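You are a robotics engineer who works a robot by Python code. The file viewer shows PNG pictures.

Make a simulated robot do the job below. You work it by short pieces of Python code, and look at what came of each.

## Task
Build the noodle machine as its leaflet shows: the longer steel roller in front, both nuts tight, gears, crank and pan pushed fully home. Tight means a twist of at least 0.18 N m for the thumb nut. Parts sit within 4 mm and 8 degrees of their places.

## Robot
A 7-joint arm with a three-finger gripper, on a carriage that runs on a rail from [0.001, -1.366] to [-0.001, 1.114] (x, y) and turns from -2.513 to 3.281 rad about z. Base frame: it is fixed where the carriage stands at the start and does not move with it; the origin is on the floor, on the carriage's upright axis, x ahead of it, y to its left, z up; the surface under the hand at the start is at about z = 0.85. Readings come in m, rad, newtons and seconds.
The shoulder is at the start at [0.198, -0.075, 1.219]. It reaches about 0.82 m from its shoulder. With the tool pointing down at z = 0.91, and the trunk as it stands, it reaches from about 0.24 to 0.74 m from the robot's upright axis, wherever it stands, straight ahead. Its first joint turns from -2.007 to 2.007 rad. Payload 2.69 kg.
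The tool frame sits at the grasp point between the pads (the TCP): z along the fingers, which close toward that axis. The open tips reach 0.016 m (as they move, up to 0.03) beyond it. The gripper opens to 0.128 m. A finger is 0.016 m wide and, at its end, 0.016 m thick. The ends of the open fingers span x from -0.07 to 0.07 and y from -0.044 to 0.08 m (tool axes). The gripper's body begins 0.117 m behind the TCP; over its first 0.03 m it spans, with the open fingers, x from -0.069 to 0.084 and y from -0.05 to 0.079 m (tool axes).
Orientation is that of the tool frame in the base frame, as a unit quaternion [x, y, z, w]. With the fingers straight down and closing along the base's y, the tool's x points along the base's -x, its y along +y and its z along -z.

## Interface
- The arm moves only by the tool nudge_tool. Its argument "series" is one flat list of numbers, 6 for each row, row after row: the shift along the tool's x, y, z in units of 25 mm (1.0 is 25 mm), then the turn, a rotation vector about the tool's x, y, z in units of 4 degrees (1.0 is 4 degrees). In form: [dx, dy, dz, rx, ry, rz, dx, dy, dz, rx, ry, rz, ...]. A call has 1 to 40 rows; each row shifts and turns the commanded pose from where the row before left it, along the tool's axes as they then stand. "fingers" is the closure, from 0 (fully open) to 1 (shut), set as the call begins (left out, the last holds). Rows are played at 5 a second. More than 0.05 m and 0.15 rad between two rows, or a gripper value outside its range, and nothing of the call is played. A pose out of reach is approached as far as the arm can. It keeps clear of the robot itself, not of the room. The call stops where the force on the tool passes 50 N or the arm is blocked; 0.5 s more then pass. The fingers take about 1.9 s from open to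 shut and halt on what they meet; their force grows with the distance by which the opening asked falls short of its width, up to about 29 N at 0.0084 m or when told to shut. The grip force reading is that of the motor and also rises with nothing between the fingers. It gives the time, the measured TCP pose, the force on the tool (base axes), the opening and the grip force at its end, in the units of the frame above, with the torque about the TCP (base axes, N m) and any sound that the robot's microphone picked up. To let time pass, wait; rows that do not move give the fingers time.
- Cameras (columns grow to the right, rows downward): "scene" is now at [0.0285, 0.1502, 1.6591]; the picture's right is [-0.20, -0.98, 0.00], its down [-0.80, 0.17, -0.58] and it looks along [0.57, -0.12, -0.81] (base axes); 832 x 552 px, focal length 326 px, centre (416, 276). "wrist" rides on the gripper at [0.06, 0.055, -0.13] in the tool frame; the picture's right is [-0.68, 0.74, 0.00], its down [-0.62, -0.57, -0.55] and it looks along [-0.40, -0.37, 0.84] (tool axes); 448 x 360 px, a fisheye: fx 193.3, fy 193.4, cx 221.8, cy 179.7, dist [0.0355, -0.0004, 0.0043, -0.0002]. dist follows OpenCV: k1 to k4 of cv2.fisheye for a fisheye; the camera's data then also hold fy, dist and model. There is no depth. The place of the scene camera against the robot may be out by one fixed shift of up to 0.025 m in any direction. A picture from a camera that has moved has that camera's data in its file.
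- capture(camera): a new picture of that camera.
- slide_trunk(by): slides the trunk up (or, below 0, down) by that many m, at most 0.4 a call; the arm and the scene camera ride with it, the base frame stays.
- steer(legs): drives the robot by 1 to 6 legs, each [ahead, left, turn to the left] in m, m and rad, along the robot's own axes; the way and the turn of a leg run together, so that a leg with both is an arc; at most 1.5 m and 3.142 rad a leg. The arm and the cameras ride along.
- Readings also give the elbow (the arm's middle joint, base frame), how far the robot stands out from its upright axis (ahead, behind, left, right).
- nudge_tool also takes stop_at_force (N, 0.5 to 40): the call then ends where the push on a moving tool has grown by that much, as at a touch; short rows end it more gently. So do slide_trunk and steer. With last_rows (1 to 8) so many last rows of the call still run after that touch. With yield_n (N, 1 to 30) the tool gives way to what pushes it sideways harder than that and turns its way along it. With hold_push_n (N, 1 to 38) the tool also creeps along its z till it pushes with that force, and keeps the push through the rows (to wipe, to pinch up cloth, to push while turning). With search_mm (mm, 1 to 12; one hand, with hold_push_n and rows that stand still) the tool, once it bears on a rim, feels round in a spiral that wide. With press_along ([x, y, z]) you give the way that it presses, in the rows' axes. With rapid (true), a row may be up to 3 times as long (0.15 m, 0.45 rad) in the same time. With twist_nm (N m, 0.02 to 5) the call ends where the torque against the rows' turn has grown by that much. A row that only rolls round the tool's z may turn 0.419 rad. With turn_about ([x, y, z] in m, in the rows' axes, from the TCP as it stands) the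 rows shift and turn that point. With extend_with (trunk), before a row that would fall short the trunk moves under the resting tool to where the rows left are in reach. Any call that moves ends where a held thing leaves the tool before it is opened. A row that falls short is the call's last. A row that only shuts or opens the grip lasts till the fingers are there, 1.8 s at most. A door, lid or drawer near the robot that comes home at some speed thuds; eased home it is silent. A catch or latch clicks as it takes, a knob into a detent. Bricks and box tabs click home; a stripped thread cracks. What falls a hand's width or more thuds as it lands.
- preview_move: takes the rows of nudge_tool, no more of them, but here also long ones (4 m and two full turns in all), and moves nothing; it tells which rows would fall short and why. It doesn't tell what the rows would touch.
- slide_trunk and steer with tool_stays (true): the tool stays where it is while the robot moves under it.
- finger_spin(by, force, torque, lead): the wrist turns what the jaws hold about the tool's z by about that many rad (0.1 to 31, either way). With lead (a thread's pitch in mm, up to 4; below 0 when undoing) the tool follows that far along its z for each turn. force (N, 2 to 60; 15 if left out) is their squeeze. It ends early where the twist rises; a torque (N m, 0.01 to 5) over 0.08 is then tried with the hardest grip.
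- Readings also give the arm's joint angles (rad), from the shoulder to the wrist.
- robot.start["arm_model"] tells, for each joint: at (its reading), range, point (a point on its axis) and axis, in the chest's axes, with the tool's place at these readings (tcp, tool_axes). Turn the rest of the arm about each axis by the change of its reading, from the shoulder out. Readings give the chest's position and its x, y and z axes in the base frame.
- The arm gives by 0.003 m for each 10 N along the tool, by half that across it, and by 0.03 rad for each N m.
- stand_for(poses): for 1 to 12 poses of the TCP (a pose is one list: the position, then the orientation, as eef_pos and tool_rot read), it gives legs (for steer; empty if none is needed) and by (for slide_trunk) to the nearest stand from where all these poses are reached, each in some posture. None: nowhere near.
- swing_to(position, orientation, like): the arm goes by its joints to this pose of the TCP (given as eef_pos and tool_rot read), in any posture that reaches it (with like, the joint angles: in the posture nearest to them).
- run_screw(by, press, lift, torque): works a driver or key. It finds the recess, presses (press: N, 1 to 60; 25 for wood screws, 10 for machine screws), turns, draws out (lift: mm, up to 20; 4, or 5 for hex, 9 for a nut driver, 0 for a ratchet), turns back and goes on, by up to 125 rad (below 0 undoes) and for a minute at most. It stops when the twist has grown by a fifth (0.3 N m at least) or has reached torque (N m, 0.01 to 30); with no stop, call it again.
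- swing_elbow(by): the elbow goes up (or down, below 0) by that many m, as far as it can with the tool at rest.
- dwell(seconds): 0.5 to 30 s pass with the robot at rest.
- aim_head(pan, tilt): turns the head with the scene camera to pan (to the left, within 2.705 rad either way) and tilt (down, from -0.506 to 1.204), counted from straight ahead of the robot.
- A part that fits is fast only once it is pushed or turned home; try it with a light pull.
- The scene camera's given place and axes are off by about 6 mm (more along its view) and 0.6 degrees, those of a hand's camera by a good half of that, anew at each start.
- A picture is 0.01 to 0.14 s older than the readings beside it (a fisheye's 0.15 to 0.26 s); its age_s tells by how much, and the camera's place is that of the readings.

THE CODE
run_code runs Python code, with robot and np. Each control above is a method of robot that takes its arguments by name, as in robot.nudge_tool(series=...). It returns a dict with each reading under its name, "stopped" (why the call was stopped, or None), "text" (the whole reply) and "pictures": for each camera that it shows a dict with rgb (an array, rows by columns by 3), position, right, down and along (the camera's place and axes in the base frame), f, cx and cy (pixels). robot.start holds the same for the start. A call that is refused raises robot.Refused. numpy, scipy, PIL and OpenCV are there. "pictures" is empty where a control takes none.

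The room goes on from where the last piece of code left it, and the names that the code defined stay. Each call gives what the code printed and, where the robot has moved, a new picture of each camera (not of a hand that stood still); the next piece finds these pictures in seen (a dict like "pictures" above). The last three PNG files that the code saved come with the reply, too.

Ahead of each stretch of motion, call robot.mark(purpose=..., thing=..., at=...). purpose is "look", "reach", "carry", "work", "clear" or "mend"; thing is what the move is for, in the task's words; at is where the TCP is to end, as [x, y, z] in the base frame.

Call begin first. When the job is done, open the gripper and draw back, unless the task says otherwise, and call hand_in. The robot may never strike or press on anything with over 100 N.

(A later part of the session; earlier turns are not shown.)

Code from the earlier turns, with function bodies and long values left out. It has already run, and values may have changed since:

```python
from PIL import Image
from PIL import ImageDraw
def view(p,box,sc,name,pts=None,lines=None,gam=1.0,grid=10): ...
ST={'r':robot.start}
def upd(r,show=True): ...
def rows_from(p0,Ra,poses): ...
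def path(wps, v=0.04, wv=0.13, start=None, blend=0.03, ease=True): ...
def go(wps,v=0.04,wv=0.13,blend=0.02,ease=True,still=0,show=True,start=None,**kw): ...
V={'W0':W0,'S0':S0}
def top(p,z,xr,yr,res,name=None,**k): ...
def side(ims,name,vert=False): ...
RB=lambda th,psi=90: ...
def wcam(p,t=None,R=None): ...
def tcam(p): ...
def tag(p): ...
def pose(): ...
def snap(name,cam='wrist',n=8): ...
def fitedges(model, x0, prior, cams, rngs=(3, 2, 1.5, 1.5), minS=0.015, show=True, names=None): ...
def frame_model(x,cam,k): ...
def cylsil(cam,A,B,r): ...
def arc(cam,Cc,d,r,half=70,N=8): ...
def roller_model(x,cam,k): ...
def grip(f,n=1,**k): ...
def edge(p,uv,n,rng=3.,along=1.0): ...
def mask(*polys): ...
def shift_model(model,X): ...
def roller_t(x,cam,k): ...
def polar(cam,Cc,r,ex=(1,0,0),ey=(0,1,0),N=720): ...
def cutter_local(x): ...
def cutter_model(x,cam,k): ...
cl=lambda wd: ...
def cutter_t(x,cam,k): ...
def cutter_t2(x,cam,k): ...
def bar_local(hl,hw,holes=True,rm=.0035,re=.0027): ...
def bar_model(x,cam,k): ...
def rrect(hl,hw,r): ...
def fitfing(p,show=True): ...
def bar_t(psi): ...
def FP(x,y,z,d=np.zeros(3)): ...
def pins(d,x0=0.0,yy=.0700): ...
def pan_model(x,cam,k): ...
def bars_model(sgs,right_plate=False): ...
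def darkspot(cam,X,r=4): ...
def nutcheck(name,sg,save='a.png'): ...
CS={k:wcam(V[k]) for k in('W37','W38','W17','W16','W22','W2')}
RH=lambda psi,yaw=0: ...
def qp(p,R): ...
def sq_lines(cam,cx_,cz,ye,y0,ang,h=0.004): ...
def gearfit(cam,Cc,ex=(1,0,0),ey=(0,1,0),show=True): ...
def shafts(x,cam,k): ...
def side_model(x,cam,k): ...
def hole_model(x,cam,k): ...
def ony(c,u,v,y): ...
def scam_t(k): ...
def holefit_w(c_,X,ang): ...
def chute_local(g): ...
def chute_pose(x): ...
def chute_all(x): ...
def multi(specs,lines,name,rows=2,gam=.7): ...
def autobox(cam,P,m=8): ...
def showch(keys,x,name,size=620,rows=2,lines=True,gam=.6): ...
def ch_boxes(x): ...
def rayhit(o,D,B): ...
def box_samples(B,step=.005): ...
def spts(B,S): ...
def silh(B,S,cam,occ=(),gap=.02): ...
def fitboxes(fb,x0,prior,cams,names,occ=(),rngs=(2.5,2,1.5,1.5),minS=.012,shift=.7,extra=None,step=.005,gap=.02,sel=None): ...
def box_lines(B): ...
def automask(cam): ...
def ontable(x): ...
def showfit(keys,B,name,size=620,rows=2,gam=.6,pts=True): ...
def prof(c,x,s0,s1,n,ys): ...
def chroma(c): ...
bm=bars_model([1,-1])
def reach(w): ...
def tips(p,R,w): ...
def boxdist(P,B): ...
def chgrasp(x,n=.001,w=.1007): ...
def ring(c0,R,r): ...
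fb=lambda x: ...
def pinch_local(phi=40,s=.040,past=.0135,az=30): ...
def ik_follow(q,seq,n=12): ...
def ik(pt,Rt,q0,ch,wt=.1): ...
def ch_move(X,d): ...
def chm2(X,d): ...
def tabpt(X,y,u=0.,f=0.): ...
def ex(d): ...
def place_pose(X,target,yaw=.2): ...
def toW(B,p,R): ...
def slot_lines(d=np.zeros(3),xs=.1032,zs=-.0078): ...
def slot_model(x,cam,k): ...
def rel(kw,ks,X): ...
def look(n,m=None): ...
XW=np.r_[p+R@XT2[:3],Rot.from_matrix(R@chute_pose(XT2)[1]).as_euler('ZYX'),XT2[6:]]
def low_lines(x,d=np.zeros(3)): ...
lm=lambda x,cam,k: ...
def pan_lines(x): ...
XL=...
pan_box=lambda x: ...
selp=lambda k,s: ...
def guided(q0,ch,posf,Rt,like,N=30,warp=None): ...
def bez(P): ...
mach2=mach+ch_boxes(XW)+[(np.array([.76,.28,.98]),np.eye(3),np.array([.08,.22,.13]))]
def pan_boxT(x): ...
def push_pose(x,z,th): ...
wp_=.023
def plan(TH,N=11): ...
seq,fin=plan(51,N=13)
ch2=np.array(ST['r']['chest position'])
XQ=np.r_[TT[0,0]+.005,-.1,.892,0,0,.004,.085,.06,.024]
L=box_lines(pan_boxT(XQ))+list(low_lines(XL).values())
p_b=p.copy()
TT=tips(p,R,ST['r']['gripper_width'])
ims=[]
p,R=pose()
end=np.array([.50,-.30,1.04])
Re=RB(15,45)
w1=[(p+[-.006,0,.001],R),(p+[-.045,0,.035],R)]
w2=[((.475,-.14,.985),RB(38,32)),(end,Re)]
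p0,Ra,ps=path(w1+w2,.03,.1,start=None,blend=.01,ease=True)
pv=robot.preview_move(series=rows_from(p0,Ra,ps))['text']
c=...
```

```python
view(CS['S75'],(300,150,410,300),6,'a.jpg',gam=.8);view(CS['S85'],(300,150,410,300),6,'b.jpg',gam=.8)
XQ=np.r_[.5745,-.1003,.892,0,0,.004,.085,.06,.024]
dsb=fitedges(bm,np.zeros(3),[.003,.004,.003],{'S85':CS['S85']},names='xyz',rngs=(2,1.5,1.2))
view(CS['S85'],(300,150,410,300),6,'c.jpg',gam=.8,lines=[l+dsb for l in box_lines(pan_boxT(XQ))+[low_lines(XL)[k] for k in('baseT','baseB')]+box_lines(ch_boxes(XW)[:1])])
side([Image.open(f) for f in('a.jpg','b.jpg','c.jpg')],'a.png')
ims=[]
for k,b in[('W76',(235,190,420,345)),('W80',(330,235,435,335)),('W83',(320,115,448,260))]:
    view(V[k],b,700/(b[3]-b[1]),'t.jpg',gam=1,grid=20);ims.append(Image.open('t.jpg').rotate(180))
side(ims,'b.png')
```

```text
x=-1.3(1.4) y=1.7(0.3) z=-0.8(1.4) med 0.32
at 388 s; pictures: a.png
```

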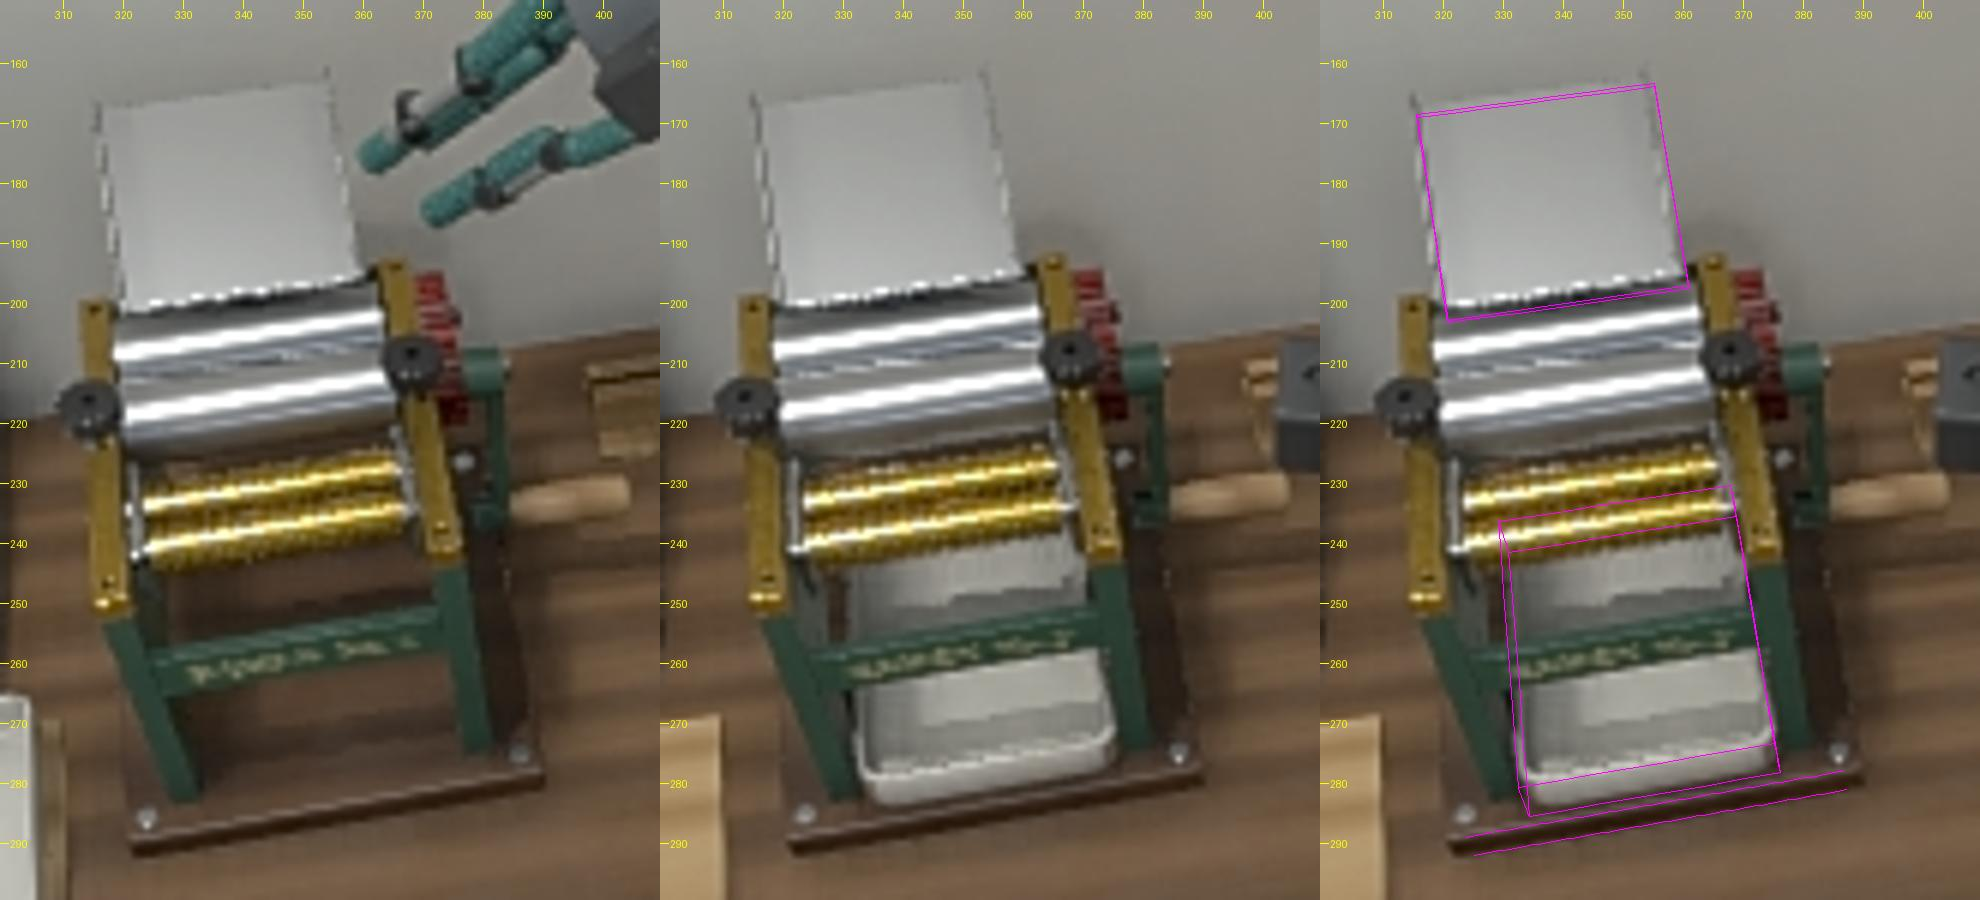

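```python
ims=[]
for k,b in[('W76',(240,250,300,340)),('W80',(335,250,425,325)),('W81',(350,210,435,305))]:
    view(V[k],b,640/(b[3]-b[1]),'t.jpg',gam=1,grid=20);ims.append(Image.open('t.jpg').rotate(180))
side(ims,'b.png')
view(V['S60'],(100,180,190,230),18,'c.png',gam=.9,grid=5)
```

```text
at 388 s; pictures: b.png, c.png
```

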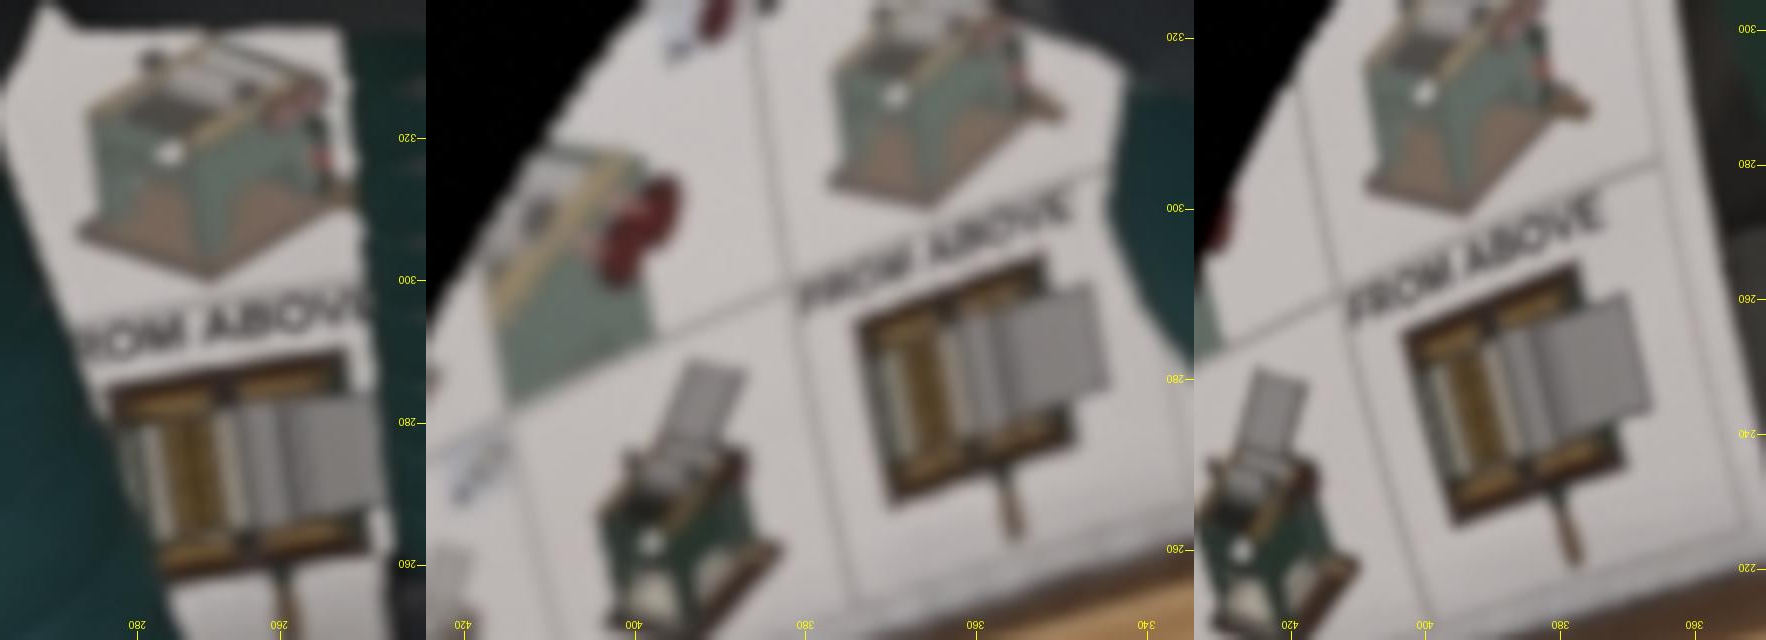

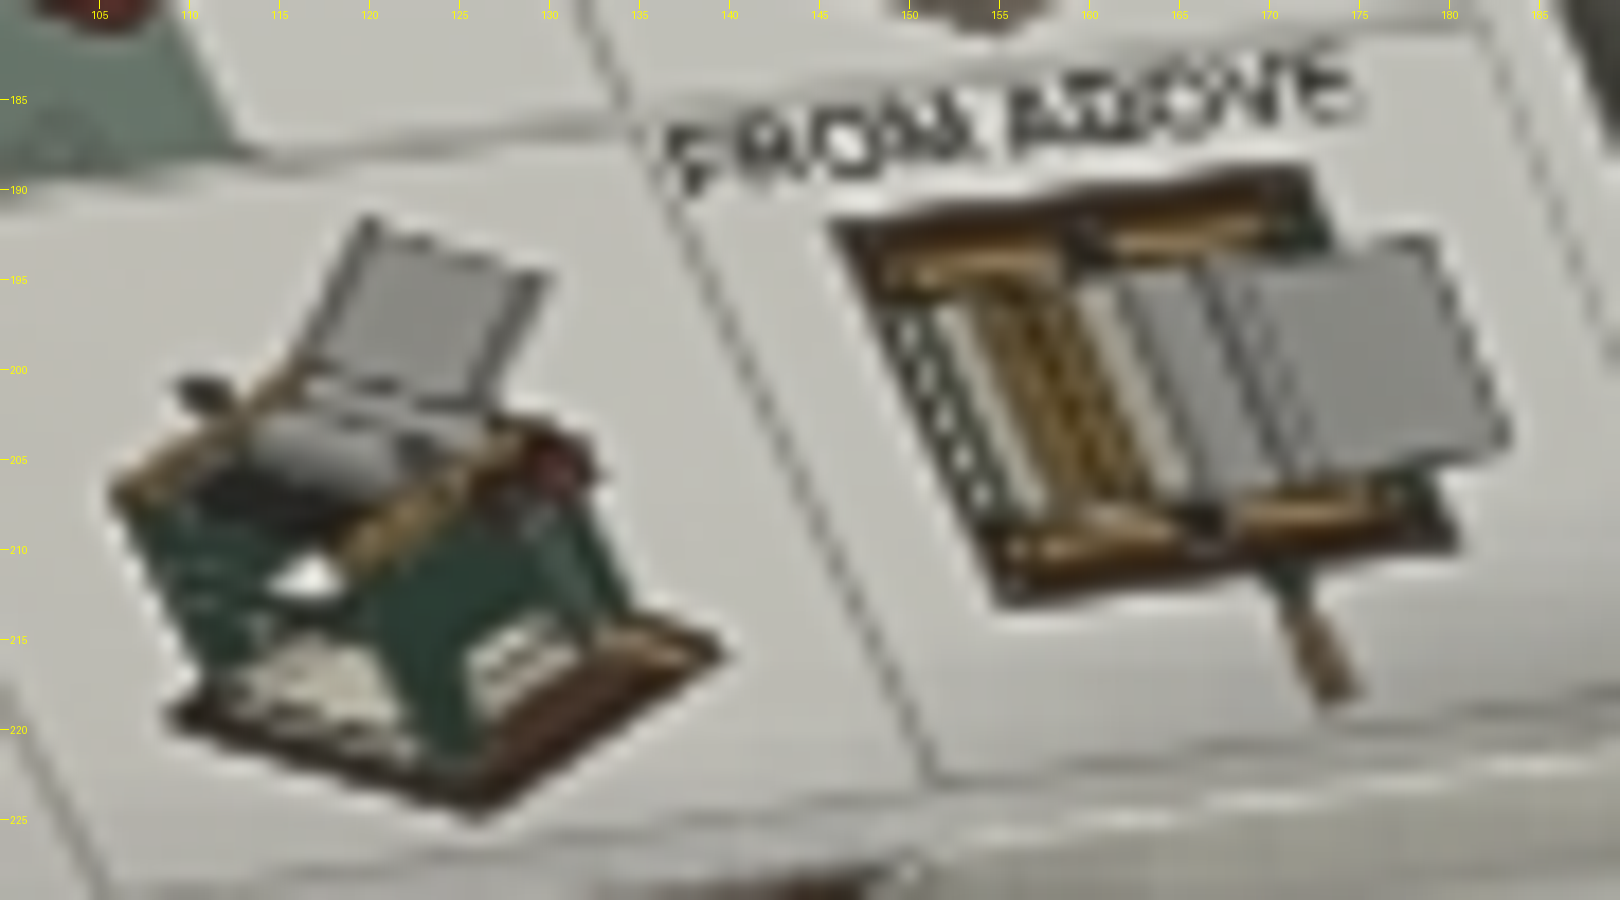

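Request:
hand_in()

```text
Handed in.
```

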